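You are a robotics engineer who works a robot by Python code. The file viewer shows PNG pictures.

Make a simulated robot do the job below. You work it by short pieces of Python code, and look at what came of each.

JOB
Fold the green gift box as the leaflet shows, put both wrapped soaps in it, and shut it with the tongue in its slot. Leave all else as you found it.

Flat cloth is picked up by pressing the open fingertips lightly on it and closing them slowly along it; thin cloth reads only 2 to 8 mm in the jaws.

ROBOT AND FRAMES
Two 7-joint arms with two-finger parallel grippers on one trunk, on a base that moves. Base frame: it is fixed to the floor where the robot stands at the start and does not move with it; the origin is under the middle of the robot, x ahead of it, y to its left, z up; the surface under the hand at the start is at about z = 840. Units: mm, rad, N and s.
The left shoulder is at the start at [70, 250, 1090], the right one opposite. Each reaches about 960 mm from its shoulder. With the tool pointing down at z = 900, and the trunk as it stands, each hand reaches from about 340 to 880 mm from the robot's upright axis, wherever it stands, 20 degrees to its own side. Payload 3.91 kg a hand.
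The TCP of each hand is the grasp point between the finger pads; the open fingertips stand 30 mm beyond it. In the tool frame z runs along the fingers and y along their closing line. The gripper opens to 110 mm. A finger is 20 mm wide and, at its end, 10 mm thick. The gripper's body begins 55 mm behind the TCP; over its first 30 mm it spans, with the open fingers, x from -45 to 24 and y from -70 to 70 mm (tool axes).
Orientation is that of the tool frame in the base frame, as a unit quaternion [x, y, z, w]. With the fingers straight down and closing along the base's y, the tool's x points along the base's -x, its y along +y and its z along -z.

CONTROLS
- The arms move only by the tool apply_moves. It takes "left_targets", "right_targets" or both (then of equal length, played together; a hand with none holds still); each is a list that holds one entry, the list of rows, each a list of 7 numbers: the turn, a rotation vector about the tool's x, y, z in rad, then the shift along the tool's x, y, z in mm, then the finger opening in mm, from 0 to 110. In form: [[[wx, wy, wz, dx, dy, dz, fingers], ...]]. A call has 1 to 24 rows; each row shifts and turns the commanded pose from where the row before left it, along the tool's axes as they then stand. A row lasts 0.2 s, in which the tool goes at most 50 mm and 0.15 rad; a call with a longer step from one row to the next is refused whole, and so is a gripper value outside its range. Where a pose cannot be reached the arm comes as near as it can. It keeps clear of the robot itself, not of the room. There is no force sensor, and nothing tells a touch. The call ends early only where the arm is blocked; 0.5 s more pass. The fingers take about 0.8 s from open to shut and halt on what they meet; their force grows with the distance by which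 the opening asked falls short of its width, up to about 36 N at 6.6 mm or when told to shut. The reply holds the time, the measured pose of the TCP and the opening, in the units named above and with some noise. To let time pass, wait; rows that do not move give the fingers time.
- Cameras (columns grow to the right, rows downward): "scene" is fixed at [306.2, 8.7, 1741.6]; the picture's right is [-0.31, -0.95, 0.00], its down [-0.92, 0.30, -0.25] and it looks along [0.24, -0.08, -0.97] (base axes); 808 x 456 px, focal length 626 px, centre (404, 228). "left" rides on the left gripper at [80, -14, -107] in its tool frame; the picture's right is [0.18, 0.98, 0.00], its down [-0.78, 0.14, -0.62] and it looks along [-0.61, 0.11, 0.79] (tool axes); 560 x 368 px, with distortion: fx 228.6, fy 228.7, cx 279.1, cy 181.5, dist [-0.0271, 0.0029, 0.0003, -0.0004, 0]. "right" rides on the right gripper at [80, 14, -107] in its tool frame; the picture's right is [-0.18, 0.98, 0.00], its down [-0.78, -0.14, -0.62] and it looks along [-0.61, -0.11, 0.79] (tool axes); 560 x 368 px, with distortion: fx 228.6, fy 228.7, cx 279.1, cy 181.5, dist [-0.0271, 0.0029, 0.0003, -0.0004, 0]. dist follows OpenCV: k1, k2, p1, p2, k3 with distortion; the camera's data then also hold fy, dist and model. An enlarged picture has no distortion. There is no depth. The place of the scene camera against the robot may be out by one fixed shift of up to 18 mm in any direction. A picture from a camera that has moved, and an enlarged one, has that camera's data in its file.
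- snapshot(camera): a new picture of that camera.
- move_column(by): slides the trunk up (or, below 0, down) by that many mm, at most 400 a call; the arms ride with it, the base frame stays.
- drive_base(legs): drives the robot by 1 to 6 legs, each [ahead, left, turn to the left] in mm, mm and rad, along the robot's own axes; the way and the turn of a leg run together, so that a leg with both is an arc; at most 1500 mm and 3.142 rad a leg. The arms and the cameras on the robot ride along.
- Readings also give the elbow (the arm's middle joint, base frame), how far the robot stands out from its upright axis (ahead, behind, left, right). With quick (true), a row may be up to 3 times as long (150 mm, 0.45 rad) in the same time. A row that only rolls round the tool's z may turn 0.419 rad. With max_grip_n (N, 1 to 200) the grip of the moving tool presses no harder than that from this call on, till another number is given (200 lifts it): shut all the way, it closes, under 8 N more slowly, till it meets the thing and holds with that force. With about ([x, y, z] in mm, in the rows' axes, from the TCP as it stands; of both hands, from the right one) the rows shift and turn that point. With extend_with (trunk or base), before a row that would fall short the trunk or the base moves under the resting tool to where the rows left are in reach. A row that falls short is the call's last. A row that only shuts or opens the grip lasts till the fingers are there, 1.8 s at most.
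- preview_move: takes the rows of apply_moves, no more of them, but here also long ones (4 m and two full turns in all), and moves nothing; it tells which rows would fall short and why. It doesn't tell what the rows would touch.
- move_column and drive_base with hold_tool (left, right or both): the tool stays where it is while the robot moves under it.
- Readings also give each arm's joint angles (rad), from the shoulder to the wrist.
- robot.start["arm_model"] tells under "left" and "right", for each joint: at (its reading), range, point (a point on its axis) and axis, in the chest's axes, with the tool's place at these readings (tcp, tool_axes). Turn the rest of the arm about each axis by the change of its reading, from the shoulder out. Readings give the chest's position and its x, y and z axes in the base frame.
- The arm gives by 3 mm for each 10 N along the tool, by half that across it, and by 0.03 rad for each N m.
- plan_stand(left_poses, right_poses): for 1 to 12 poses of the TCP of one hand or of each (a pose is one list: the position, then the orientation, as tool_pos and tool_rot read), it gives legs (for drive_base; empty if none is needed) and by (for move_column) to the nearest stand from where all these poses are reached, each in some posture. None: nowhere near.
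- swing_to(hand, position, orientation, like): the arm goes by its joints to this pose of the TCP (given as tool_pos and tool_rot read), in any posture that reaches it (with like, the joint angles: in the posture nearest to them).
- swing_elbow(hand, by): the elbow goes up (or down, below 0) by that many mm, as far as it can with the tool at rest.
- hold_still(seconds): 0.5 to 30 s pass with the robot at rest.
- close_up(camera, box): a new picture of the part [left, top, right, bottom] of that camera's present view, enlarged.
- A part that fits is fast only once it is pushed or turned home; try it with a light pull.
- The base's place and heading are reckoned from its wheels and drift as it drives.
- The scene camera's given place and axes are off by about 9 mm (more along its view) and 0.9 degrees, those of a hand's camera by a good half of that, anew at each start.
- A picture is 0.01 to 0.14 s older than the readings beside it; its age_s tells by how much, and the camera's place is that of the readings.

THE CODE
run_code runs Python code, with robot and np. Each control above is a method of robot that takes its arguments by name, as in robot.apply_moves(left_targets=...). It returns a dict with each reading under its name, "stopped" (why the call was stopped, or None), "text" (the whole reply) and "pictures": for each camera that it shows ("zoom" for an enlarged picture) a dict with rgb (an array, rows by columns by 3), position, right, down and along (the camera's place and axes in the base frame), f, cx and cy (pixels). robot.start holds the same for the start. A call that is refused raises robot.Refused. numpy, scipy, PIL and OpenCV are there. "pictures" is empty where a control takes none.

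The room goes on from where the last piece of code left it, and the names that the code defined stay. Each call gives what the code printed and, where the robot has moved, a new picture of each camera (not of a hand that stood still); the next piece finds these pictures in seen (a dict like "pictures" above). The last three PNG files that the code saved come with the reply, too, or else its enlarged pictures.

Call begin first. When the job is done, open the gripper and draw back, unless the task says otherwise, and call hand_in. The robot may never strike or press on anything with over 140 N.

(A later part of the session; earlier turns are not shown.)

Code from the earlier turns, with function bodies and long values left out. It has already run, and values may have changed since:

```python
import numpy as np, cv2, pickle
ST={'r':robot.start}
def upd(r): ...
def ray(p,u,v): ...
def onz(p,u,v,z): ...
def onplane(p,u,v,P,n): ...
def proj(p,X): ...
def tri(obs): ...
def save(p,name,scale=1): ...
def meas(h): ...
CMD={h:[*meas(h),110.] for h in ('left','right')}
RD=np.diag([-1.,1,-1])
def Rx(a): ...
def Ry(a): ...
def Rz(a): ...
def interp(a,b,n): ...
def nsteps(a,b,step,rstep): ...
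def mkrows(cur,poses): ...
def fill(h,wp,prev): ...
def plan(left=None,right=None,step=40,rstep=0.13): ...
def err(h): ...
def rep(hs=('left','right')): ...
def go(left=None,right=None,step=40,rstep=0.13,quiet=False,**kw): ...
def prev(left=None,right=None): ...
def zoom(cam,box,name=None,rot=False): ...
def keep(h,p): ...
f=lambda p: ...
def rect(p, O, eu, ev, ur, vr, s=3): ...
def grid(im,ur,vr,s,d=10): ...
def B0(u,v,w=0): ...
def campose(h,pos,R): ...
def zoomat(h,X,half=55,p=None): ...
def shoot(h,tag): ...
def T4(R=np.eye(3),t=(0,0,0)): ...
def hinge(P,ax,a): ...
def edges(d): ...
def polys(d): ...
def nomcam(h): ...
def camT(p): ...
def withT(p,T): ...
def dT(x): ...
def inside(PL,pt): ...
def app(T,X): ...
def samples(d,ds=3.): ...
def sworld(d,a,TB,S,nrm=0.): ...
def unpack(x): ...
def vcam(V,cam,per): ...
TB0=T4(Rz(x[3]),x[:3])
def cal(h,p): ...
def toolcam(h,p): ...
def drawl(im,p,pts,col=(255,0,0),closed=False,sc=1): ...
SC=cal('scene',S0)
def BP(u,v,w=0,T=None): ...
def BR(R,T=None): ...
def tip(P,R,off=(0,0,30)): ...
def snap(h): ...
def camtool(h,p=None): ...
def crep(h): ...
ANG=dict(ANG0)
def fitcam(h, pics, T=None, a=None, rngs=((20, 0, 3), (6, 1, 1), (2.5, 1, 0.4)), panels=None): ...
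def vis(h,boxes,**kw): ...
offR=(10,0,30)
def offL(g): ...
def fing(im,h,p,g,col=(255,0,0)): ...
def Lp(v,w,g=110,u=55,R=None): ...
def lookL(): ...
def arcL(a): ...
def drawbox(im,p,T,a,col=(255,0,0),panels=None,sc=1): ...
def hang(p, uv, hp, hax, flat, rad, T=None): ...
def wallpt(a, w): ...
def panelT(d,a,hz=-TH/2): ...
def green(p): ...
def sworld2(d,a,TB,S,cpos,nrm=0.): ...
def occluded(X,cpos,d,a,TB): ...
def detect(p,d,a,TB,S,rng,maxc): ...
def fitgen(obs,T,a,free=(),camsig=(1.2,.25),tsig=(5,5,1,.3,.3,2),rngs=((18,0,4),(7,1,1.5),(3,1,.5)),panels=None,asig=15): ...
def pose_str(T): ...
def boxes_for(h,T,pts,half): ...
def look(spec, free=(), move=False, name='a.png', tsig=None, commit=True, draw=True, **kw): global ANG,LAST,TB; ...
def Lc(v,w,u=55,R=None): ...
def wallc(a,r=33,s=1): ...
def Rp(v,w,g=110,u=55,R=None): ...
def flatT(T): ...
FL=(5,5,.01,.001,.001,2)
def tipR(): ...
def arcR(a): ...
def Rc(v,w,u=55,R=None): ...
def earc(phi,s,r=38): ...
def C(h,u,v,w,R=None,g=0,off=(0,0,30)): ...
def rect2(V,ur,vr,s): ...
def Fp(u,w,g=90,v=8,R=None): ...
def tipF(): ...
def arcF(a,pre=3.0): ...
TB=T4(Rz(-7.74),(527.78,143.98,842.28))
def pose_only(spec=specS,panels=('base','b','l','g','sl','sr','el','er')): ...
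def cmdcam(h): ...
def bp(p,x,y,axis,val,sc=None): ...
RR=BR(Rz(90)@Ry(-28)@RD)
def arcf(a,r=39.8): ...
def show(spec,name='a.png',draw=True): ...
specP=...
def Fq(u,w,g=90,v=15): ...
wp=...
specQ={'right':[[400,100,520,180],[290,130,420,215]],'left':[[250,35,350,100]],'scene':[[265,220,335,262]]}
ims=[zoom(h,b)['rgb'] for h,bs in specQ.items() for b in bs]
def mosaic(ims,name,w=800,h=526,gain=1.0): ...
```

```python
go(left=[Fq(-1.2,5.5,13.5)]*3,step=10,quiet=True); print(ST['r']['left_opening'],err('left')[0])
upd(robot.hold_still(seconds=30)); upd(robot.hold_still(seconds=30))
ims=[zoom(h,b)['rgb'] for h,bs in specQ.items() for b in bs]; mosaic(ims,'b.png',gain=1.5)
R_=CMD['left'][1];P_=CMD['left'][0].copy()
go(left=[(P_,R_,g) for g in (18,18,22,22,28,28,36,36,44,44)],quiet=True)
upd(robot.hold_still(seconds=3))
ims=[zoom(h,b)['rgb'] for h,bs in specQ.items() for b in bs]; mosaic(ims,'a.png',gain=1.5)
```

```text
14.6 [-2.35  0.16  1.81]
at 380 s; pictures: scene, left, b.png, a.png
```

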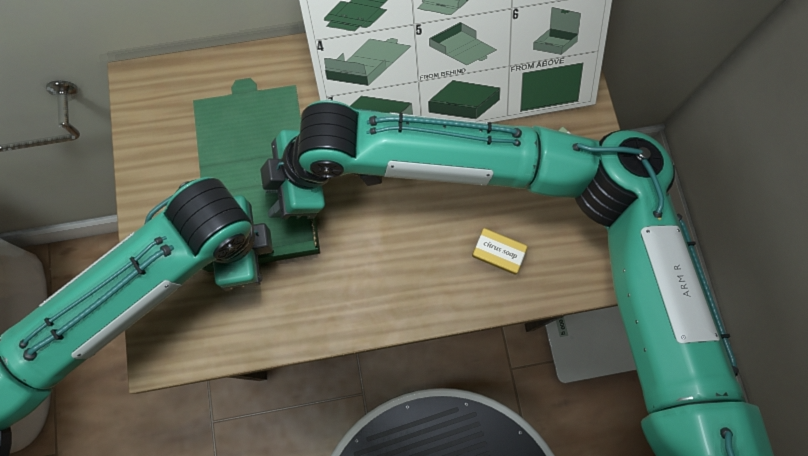

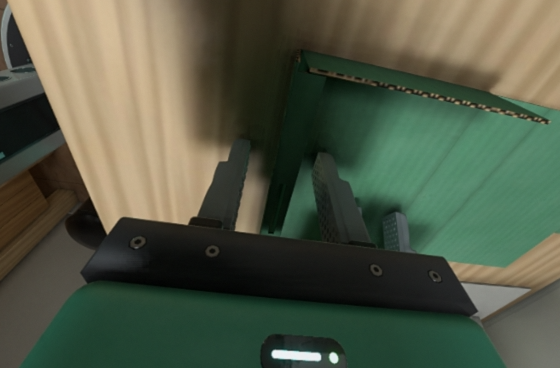

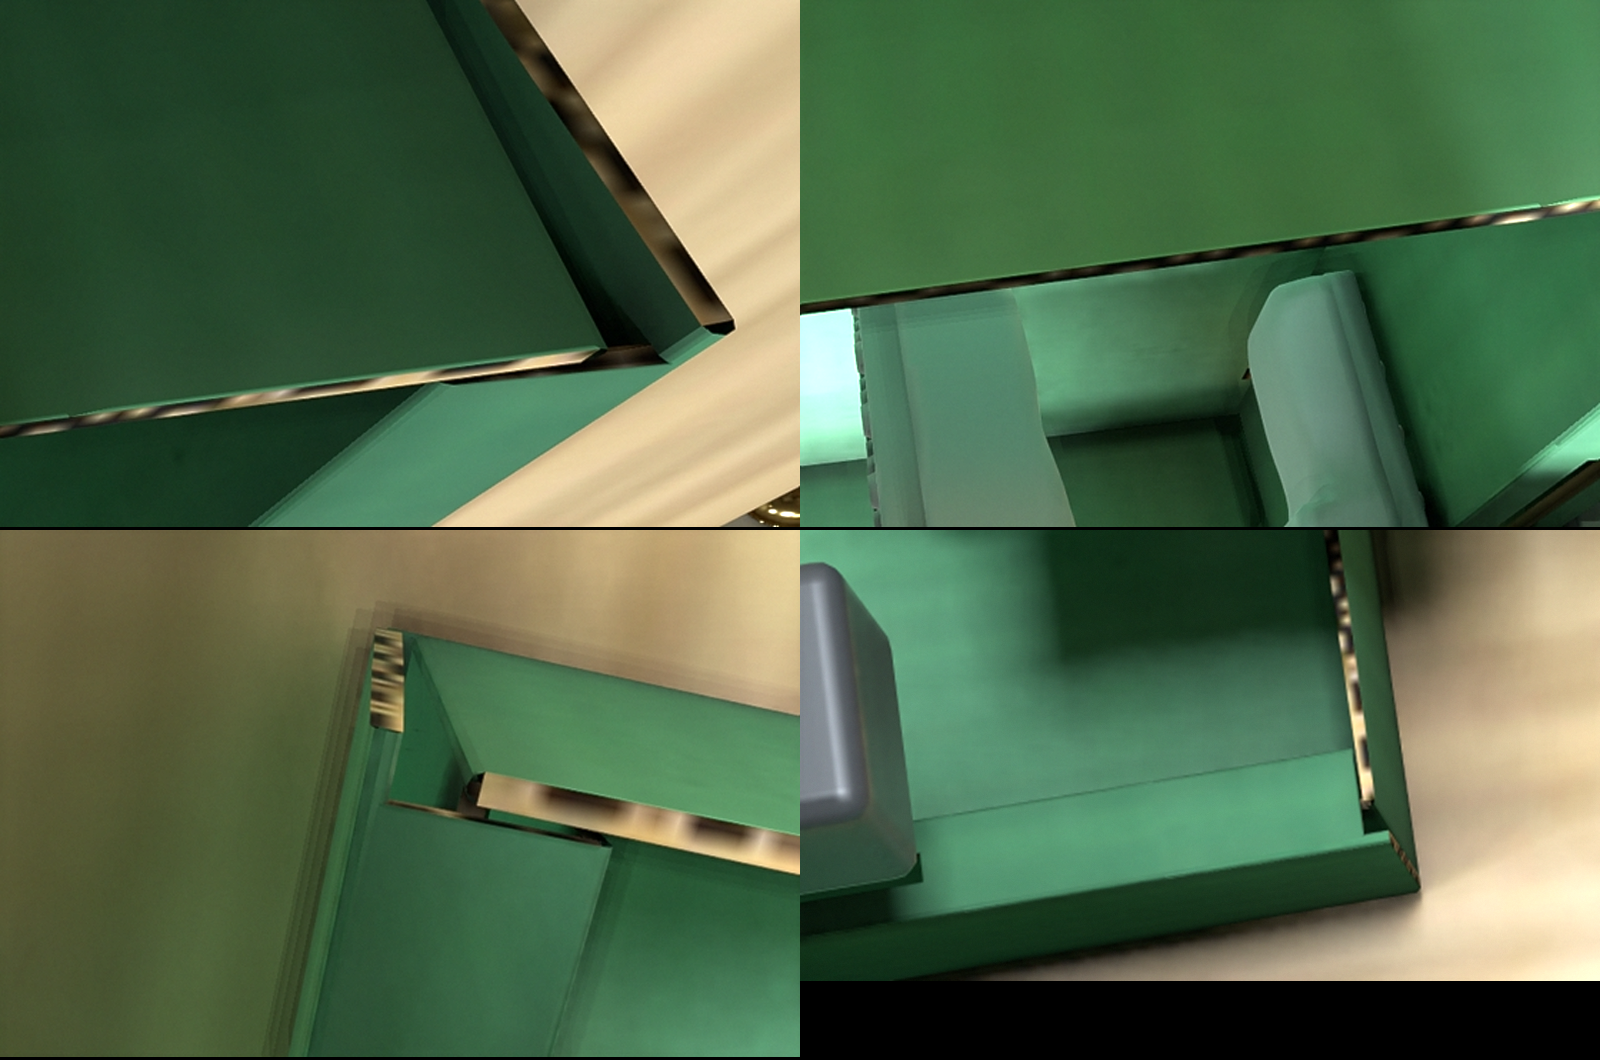

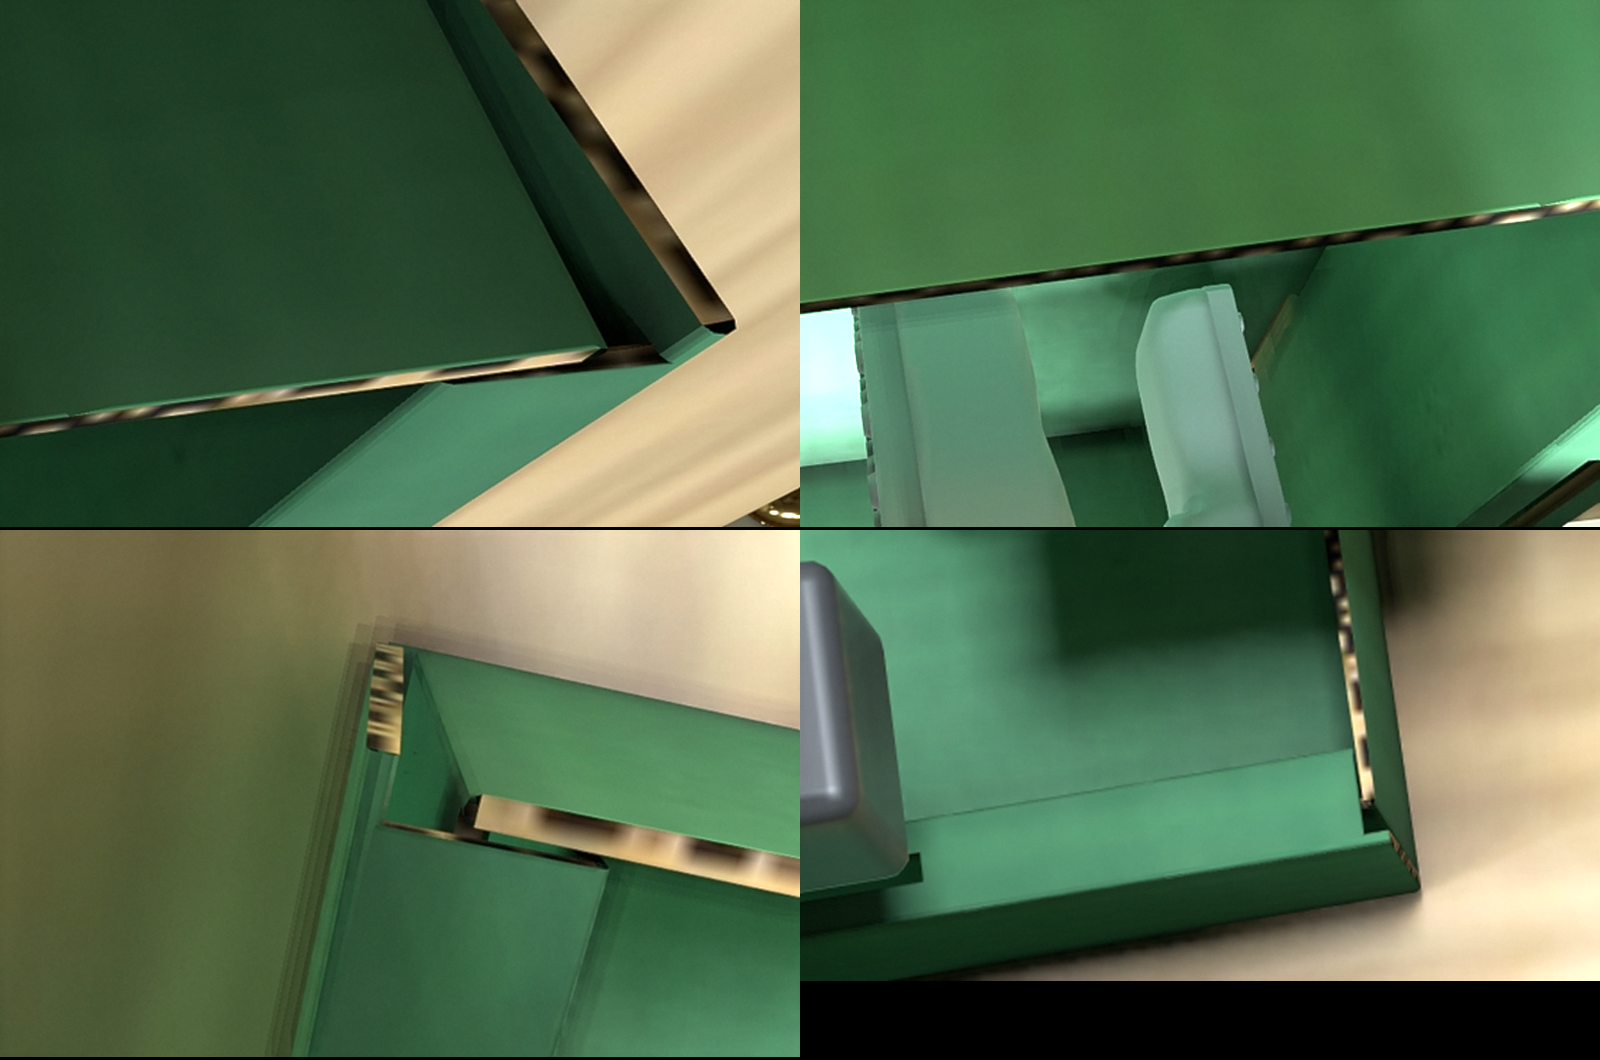

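```python
go(left=[(CMD['left'][0]+[0,0,70],)],step=15,quiet=True)
go(right=[(CMD['right'][0]+[0,0,12],)],step=4,quiet=True)
go(right=[(tip(BP(70,-40,90),RR,offR),RR,60),(tip(BP(40,-130,110),RR,offR),RR,60)],quiet=True)
RV=BR(Rz(-140)@Ry(-15)@RD)
go(left=[(tip(BP(30,60,85),RV),RV,100)])
pose_only({'scene':[[165,70,360,215],[180,65,320,145]]},panels=('l','g','b'))
ANG.update(f=87,t=92,i=91)
look({'left':boxes_for('left',TB,[(10,45,10),(10,-45,10)],75),'right':boxes_for('right',TB,[(10,-50,20),(100,-50,20)],90),'scene':[[185,185,335,290]]},('f','t','sl','sr'),asig=2,camsig=(.7,.12),rngs=((8,0,2),(4,1,1),(3,1,.6)));
mosaic([p['rgb'] for p in LAST['left']+LAST['right'][:1]+LAST['scene']],'b.png',gain=1.5)
```

```text
left pos [568.6 204.9 957.2] err [-1.52  1.03  0.93] rot err [-0.12  0.03 -0.17] open 100.0 q [1.456, 0.747, -1.267, 1.702, 1.782, -1.813, -1.583]
{} pos [526.49 144.63 842.29] yaw -7.81 pitch -0.00 roll 0.00 n 255 res 0.20
{'f': 88.0, 't': 91.6, 'sl': 91.0, 'sr': 90.8}  n 415 res 0.25
   left actual-cmd (box axes) [-4.2  -1.44  0.58] tip [24.94 58.11 85.61]
   right actual-cmd (box axes) [-1.88 -2.09  0.05] tip [  37.5  -123.62  114.75]
at 386 s; pictures: scene, right, left, a.png, b.png
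```

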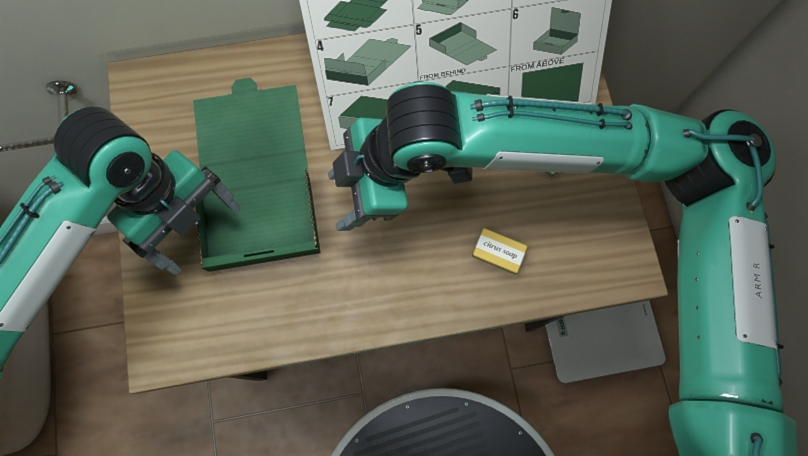

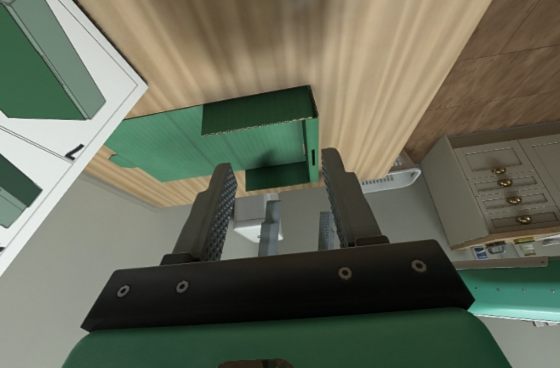

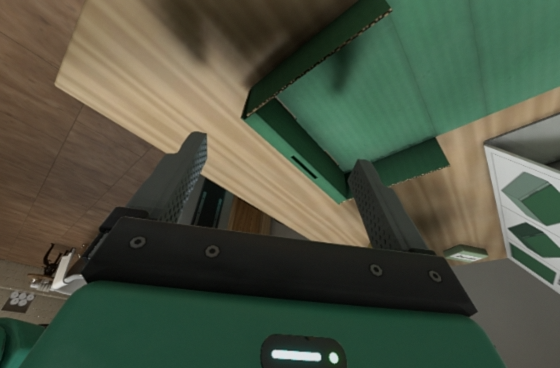

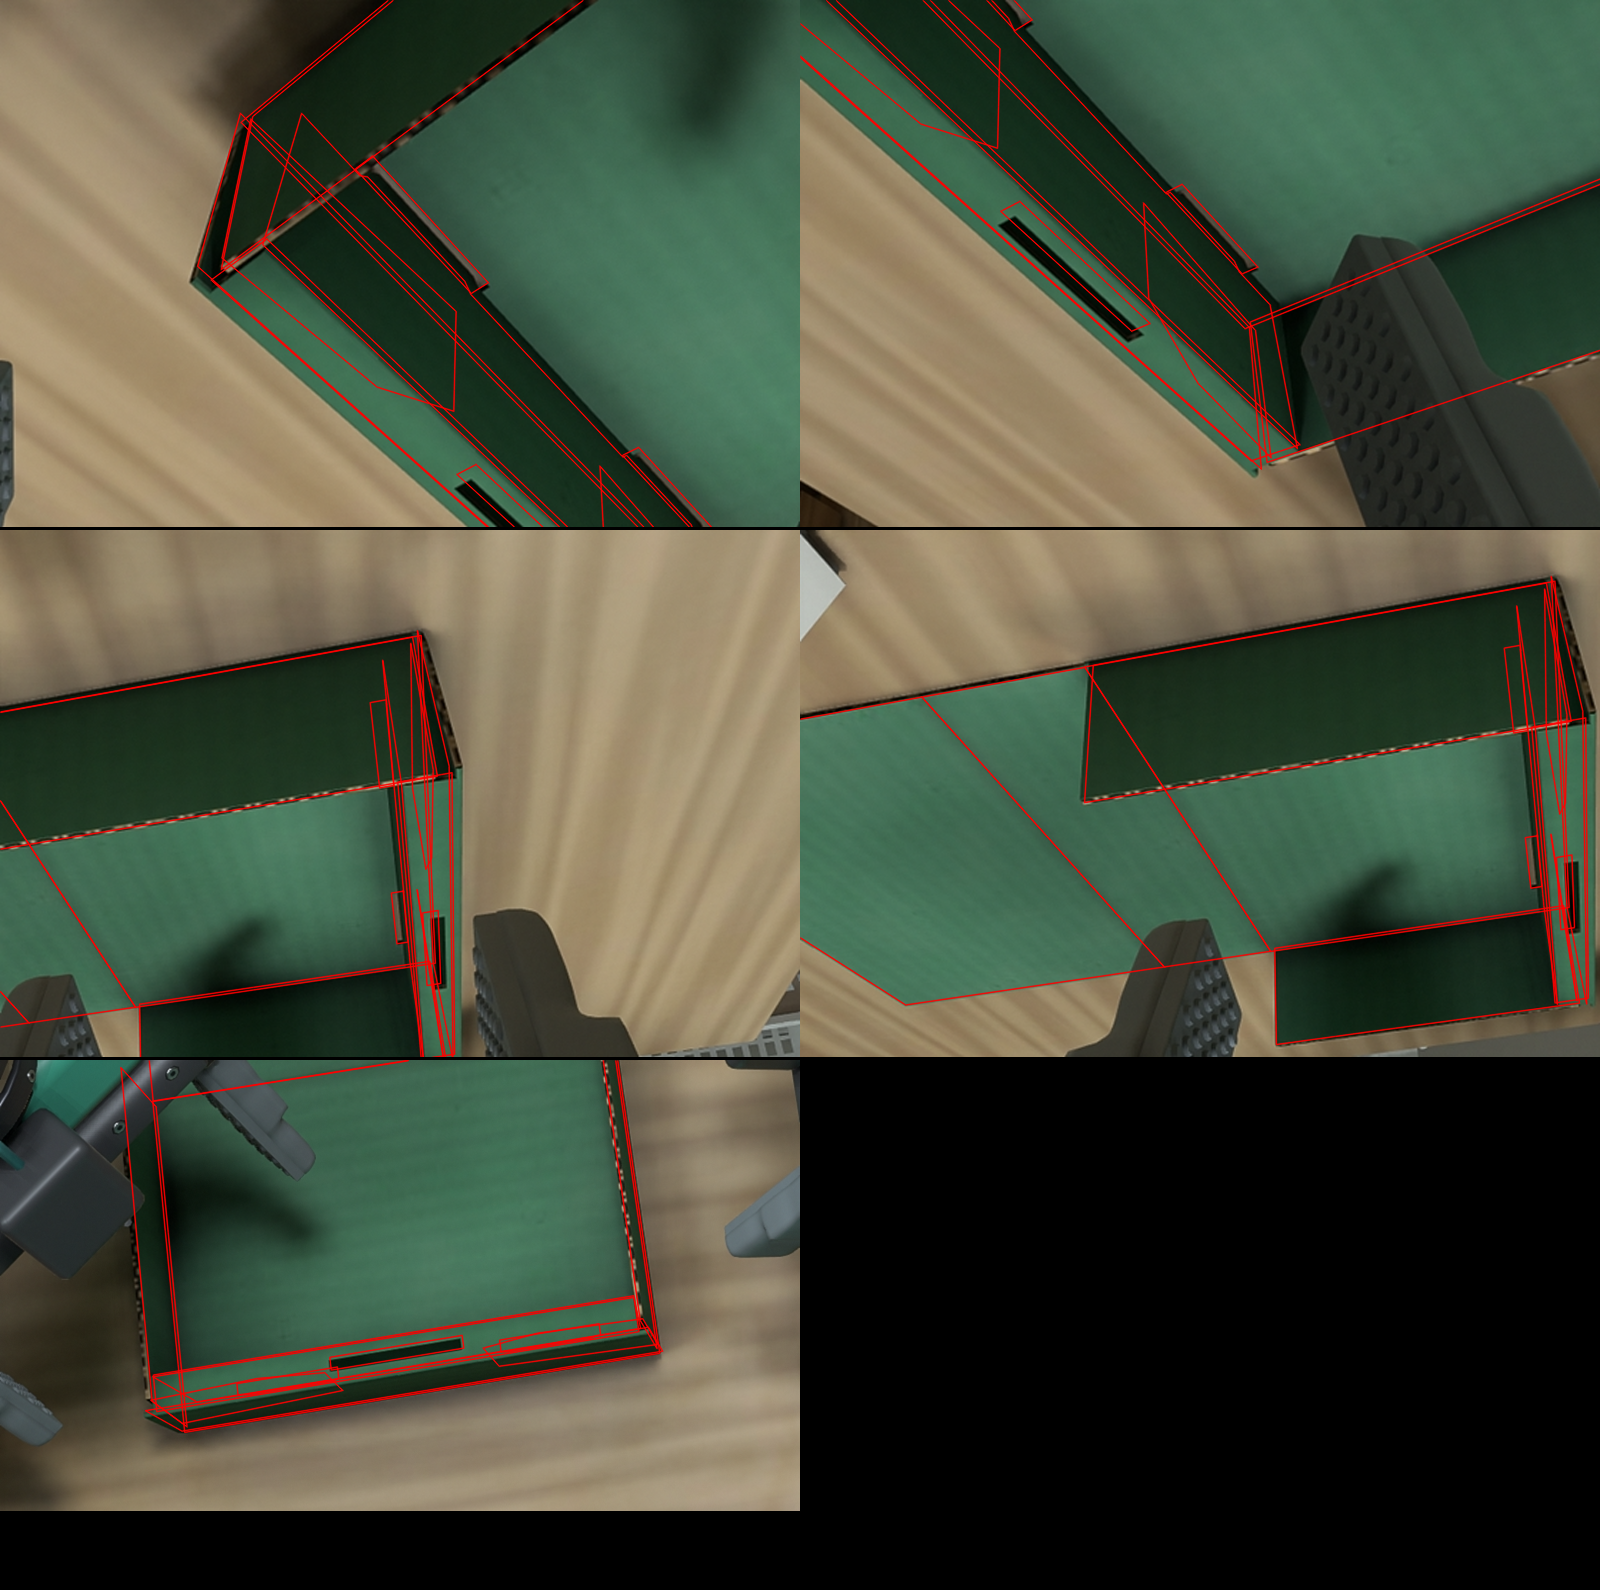

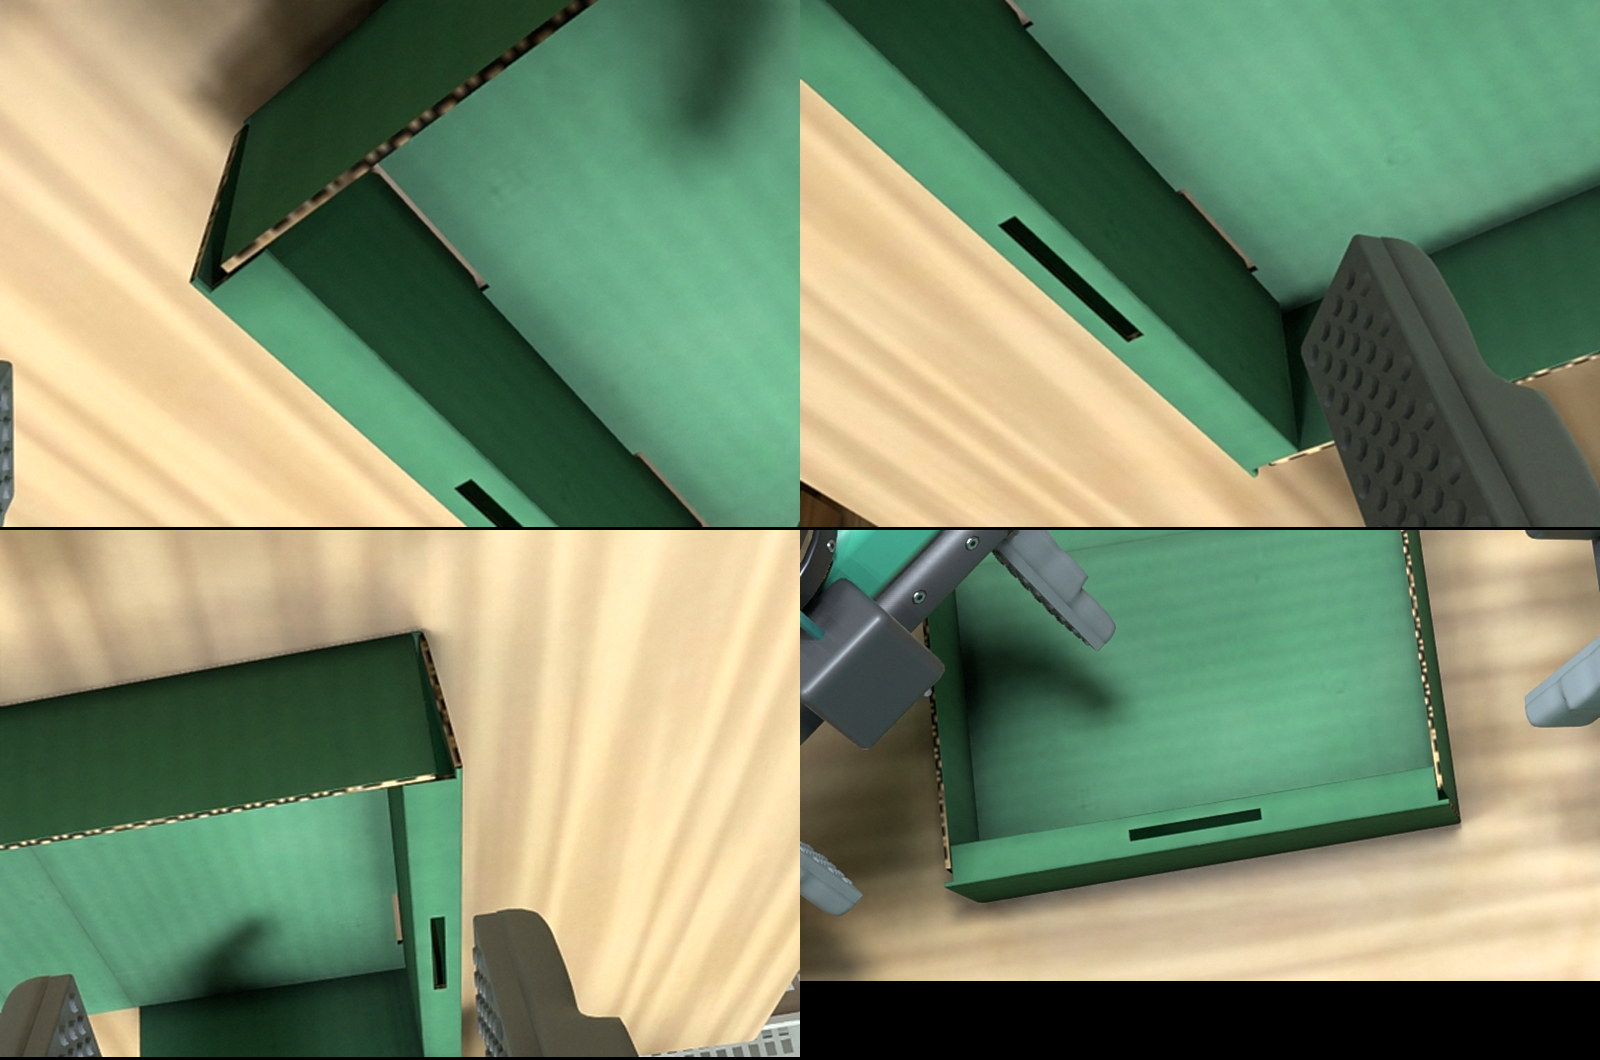

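```python
TW=TB0@T4(t=(-0.8,0,0))   # fixed table frame
def bpw(p,x,y,axis,val):
    n=TW[:3,axis]; return app(np.linalg.inv(TW),onplane(p,x,y,TW[:3,3]+n*val,n))
print(bpw(SC,332,150,2,-1.5),bpw(SC,302,0,1,-124.3),bpw(SC,612,0,1,-549))
go(right=[(tip(app(TW,np.array([-30,-330,130.])),BR(RD,TW)),BR(RD,TW),110)])
zoom('right',[120,0,440,240],'a.png')
```

```text
[ 159.43 -124.32   -1.5 ] [ 289.32 -124.3   196.29] [ 253.16 -549.    144.37]
right pos [ 451.4 -180.5 1002.2] err [-1.99 -3.37 -0.08] rot err [-0.1   0.24 -0.11] open 110.2 q [1.627, 0.815, -1.312, 2.161, 1.772, -1.796, 1.503]
at 390 s; pictures: scene, right, a.png
```

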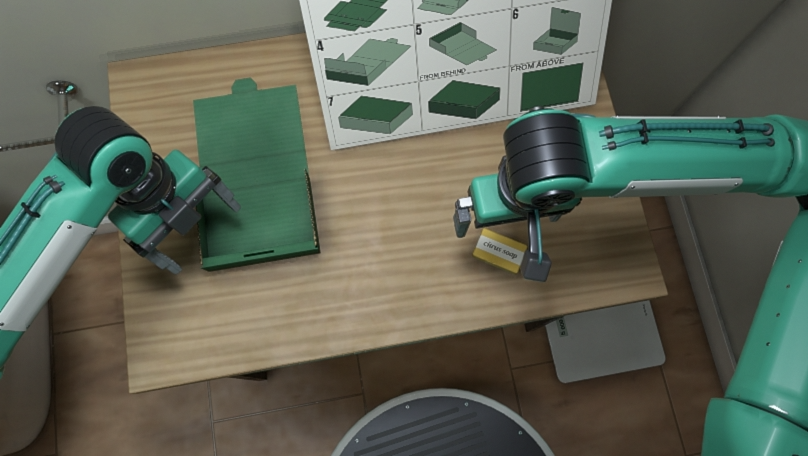

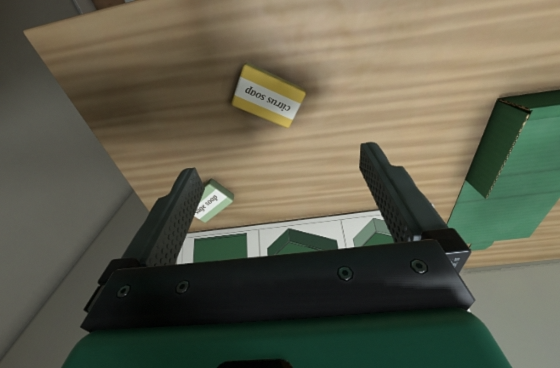

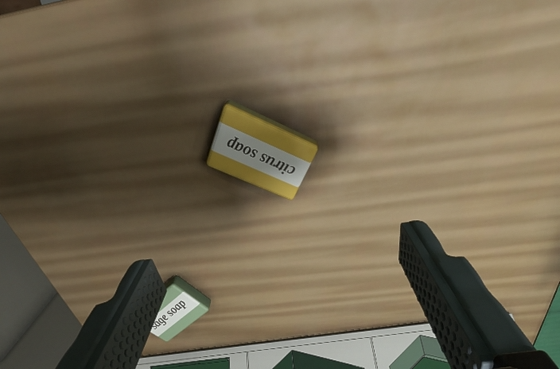

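```python
R0=BR(RD)
go(left=[C('left',65,0,90,R0,70),C('left',65,0,8,R0,70)],quiet=True)
go(left=[C('left',65,0,-3.0,R0,70)],step=3,quiet=True)
go(left=[C('left',65-88,15,-3.0,R0,70)],step=8)
go(left=[C('left',65-88,15,10,R0,70),C('left',65-88,15,80,R0,70),C('left',0,190,110,R0,70)],step=25,quiet=True)
TB=TB@T4(t=(-87,15,0))
def sboxes(pts,half=80): return boxes_for('scene',TB,pts,half)
look({'scene':sboxes([(60,0,0),(230,0,0)],95)},(),move=True,tsig=FL,rngs=((30,0,6),(10,0,2),(3,1,.6)));
```

```text
left pos [505.3 162.6 871.7] err [-0.84  0.03  4.41] rot err [-0.    0.    0.36] open 70.4 q [1.459, 0.757, -1.492, 2.03, 1.496, -1.607, 1.134]
{} pos [437.26 162.59 842.29] yaw -7.60 pitch -0.00 roll 0.00 n 140 res 0.28
at 403 s; pictures: scene, left, a.png
```

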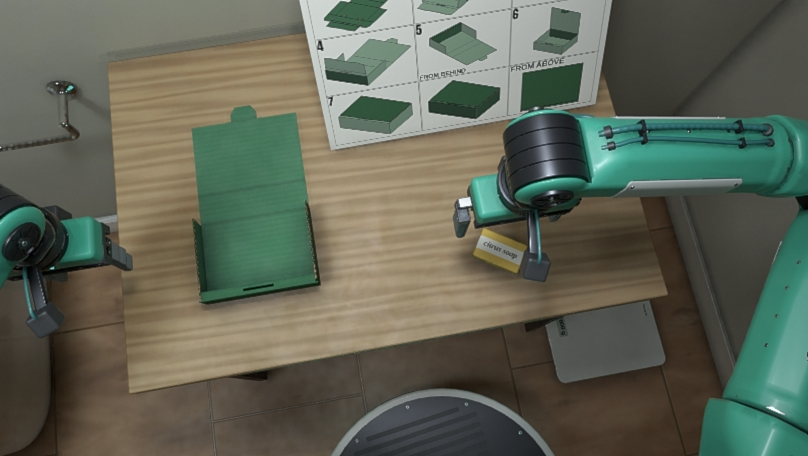

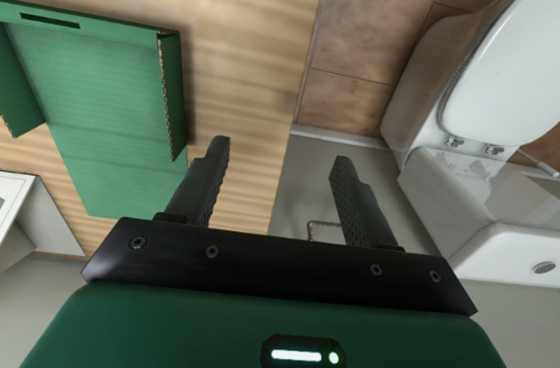

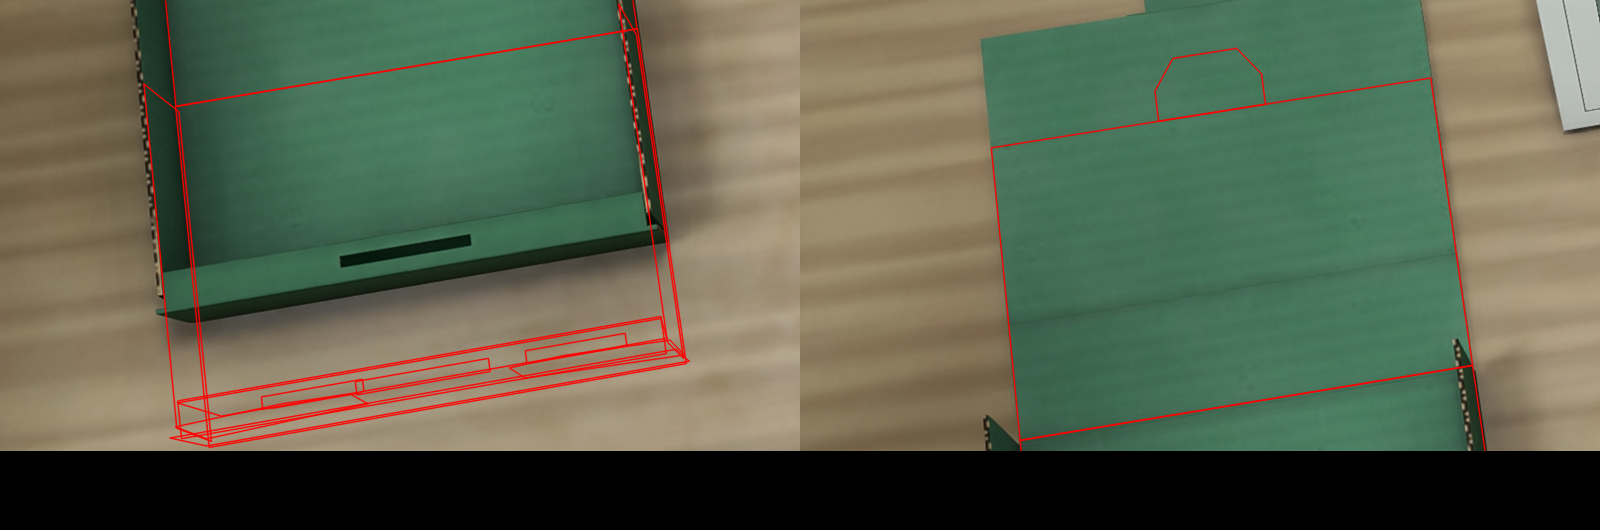

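```python
TB=TB@T4(t=(42,0,0))
look({'scene':sboxes([(60,0,0),(230,0,0)],95)},(),move=True,tsig=FL,rngs=((30,0,6),(10,0,2),(3,1,.6)),name='b.png');
RF=BR(Rz(-90)@RD)
def Fc(u,w,g,v=0): return (tip(BP(u+2.0,v+0.7,w-1.5),RF),RF,g)
go(left=[Fc(5,90,45,60),Fc(5,70,45),Fc(5,12,45)],step=25,quiet=True)
go(left=[Fc(5,12,g) for g in (30,22,18,12,12,12)],quiet=True,max_grip_n=8); print(ST['r']['left_opening'])
go(left=[Fc(5-45,12,12,8)],step=8,quiet=True)
go(left=[Fc(5-45,12,g,8) for g in (20,30,45,45)]+[Fc(5-45,90,45,8),Fc(0,110,45,190)],step=30,quiet=True)
TB=TB@T4(t=(-45,8,0))
look({'scene':sboxes([(60,0,0),(230,0,0)],95)},('f',),asig=1,move=True,tsig=FL,rngs=((30,0,6),(10,0,2),(3,1,.6)));
```

```text
{} pos [479.93 156.77 842.29] yaw -7.68 pitch -0.00 roll 0.00 n 254 res 0.20
14.0
{'f': 87.8} pos [435.46 170.84 842.29] yaw -7.72 pitch -0.00 roll 0.00 n 250 res 0.27
at 417 s; pictures: scene, left, b.png, a.png
```

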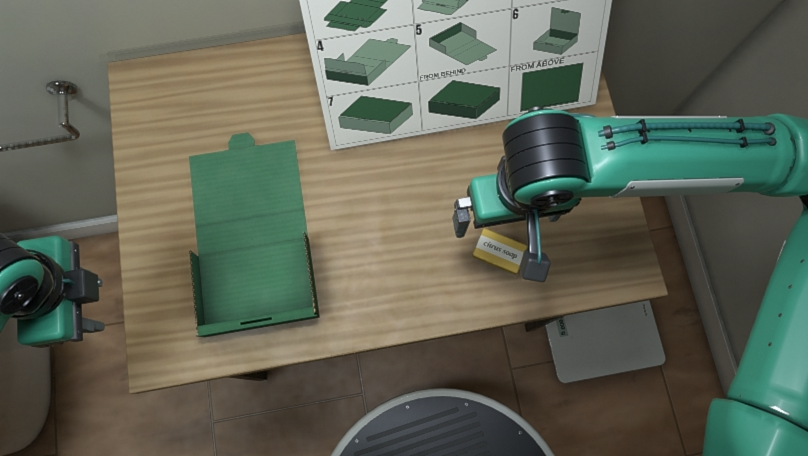

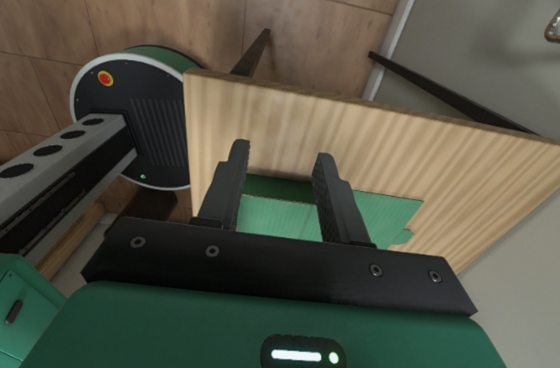

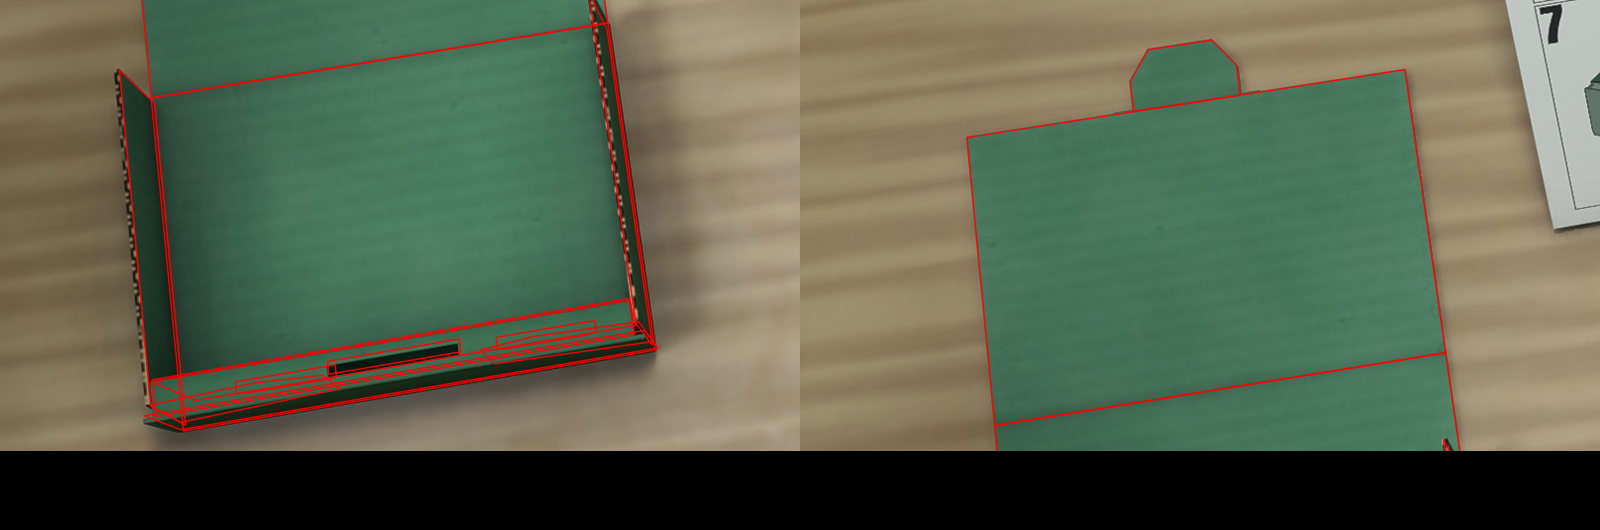

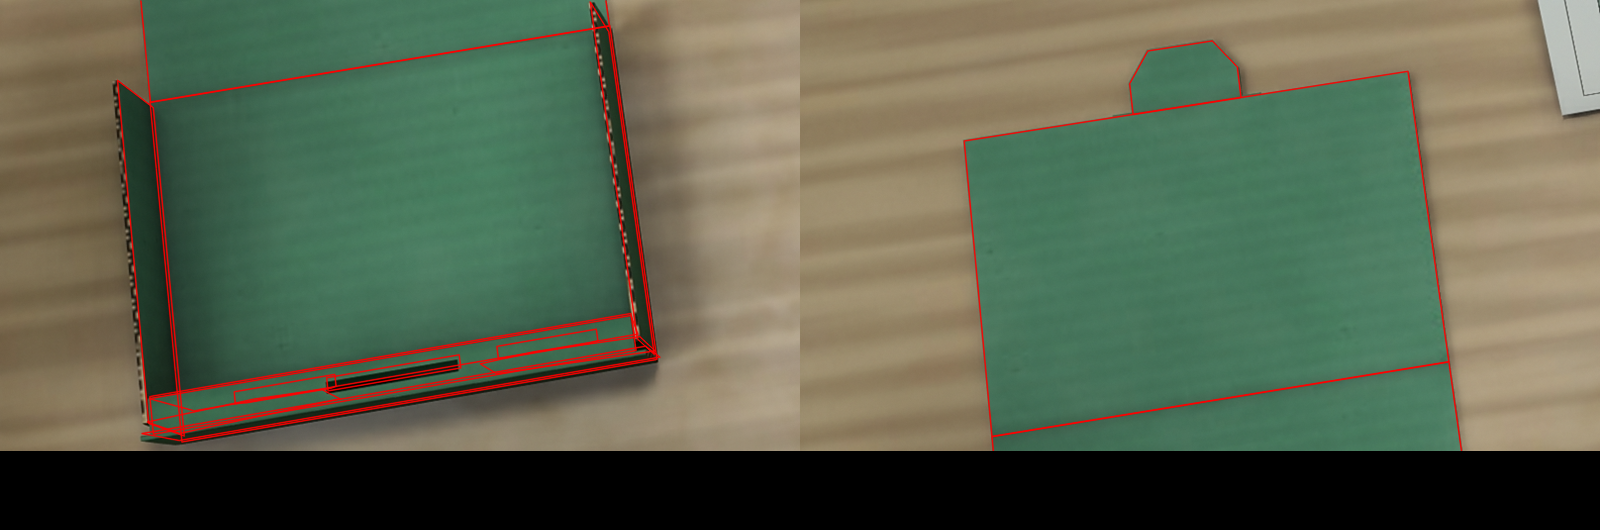

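```python
RR=BR(Rz(90)@Ry(-28)@RD)
go(right=[(tip(BP(130,-130,130),RR,offR),RR,44),(tip(BP(205,-42,70),RR,offR),RR,44),(tip(BP(205,-42,6),RR,offR),RR,44)],quiet=True)
go(right=[(tip(BP(205,-42,-5),RR,offR),RR,44)],step=3)
RG=BR(Ry(1.6)@Rz(-90)@RD)
def Gp(u,w,g=80,v=3): return (tip(BP(u,v,w),RG,(0,g/2,30)),RG,g)
go(left=[Gp(310,110,80,120),Gp(312,60),Gp(312,8)],quiet=True,max_grip_n=200)
go(left=[Gp(311,-4.5)],step=4)
specG={'left':[[200,0,460,170],[300,100,440,192]],'right':[[100,40,340,200]],'scene':sboxes([(60,0,0)],95)}
def tipG():
    T=np.linalg.inv(TB)@LAST['leftT']; g=CMD['left'][2]/2; print('   pad',app(T,np.array([0,g,30.])),'other',app(T,np.array([0,-g,30.])))
look(specG,('g',),move=True,tsig=FL,asig=3,camsig=(.8,.15));tipG()
```

```text
right pos [629.6  95.4 872.9] err [-2.66 -1.07  4.43] rot err [-0.01  0.17 -0.01] open 44.2 q [1.33, 0.236, -1.346, 1.447, 1.447, -1.23, -0.281]
left pos [703.8 136.6 872.1] err [-1.46 -0.69  3.2 ] rot err [ 0.05  0.02 -0.07] open 79.7 q [1.436, 0.421, -1.433, 1.26, 1.442, -1.632, -0.878]
{'g': 1.1} pos [436.36 170.3  842.29] yaw -7.68 pitch -0.00 roll 0.00 n 243 res 0.29
   left actual-cmd (box axes) [-1.18 -1.14  1.9 ] tip [268.94   2.18  -1.48]
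   right actual-cmd (box axes) [-1.74 -0.3   4.79] tip [202.3  -33.09   4.54]
   pad [308.93   2.02  -2.52] other [228.95   2.34  -0.45]
at 427 s; pictures: scene, right, left, a.png
```

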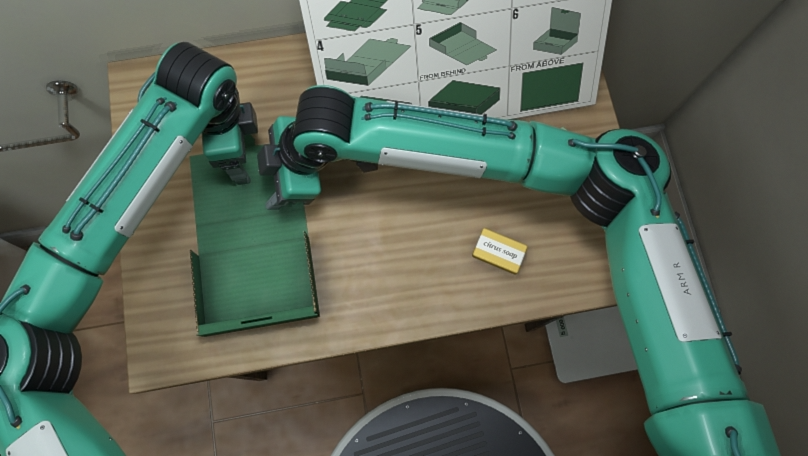

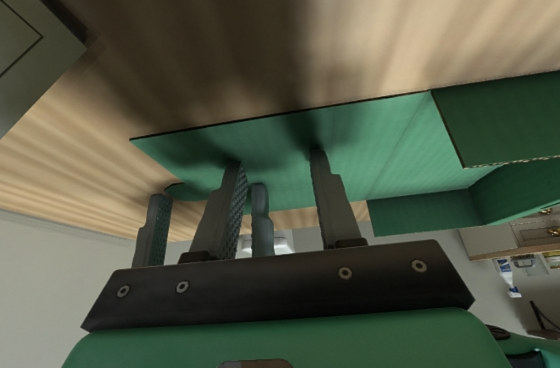

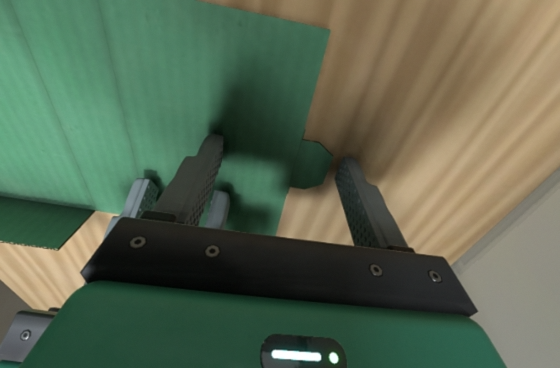

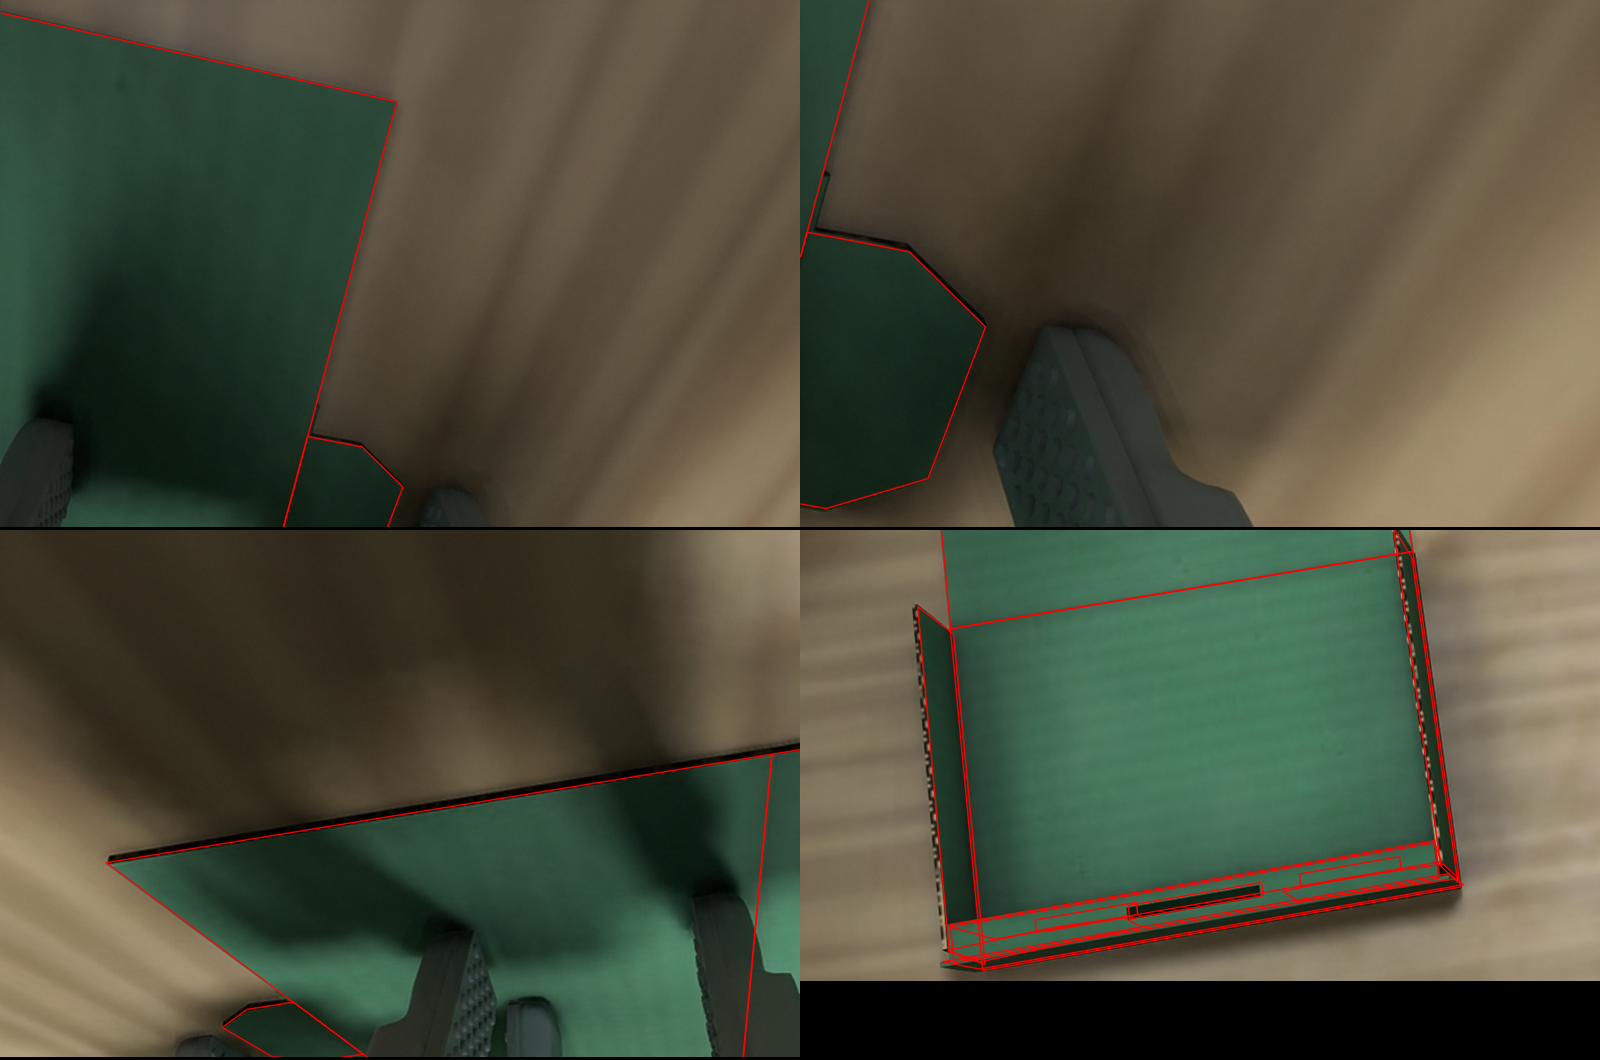

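```python
RG=BR(Ry(1.5)@Rz(-90)@RD)
def arcG(a,pre=2.6): b=np.radians(a); return Gp(278.2+(24.06-pre)*np.cos(b)+1.2,-3.9+24.06*np.sin(b))
go(left=[Gp(305,-4.7),Gp(300.7,-4.7)],step=1.2,quiet=True)
look(specG,('g',),asig=3,camsig=(.8,.15),name=None);tipG()
go(left=[arcG(a) for a in (3,7,12,18,25)],step=3,quiet=True); ANG['g']=25
look(specG,('g',),asig=10,camsig=(.8,.15));tipG()
```

```text
{'g': 1.3}  n 243 res 0.32
   left actual-cmd (box axes) [ 1.33 -0.43  2.1 ] tip [262.13   2.7   -1.56]
   right actual-cmd (box axes) [-1.81 -0.51  4.95] tip [202.16 -33.29   4.71]
   pad [302.11   2.55  -2.5 ] other [222.14   2.86  -0.61]
{'g': 1.6}  n 251 res 0.37
   left actual-cmd (box axes) [ 0.25 -1.56  2.02] tip [259.2    1.62   9.34]
   right actual-cmd (box axes) [-1.95 -0.8   5.23] tip [201.99 -33.58   4.99]
   pad [299.19   1.3    8.41] other [219.21   1.94  10.26]
at 430 s; pictures: scene, left, a.png
```

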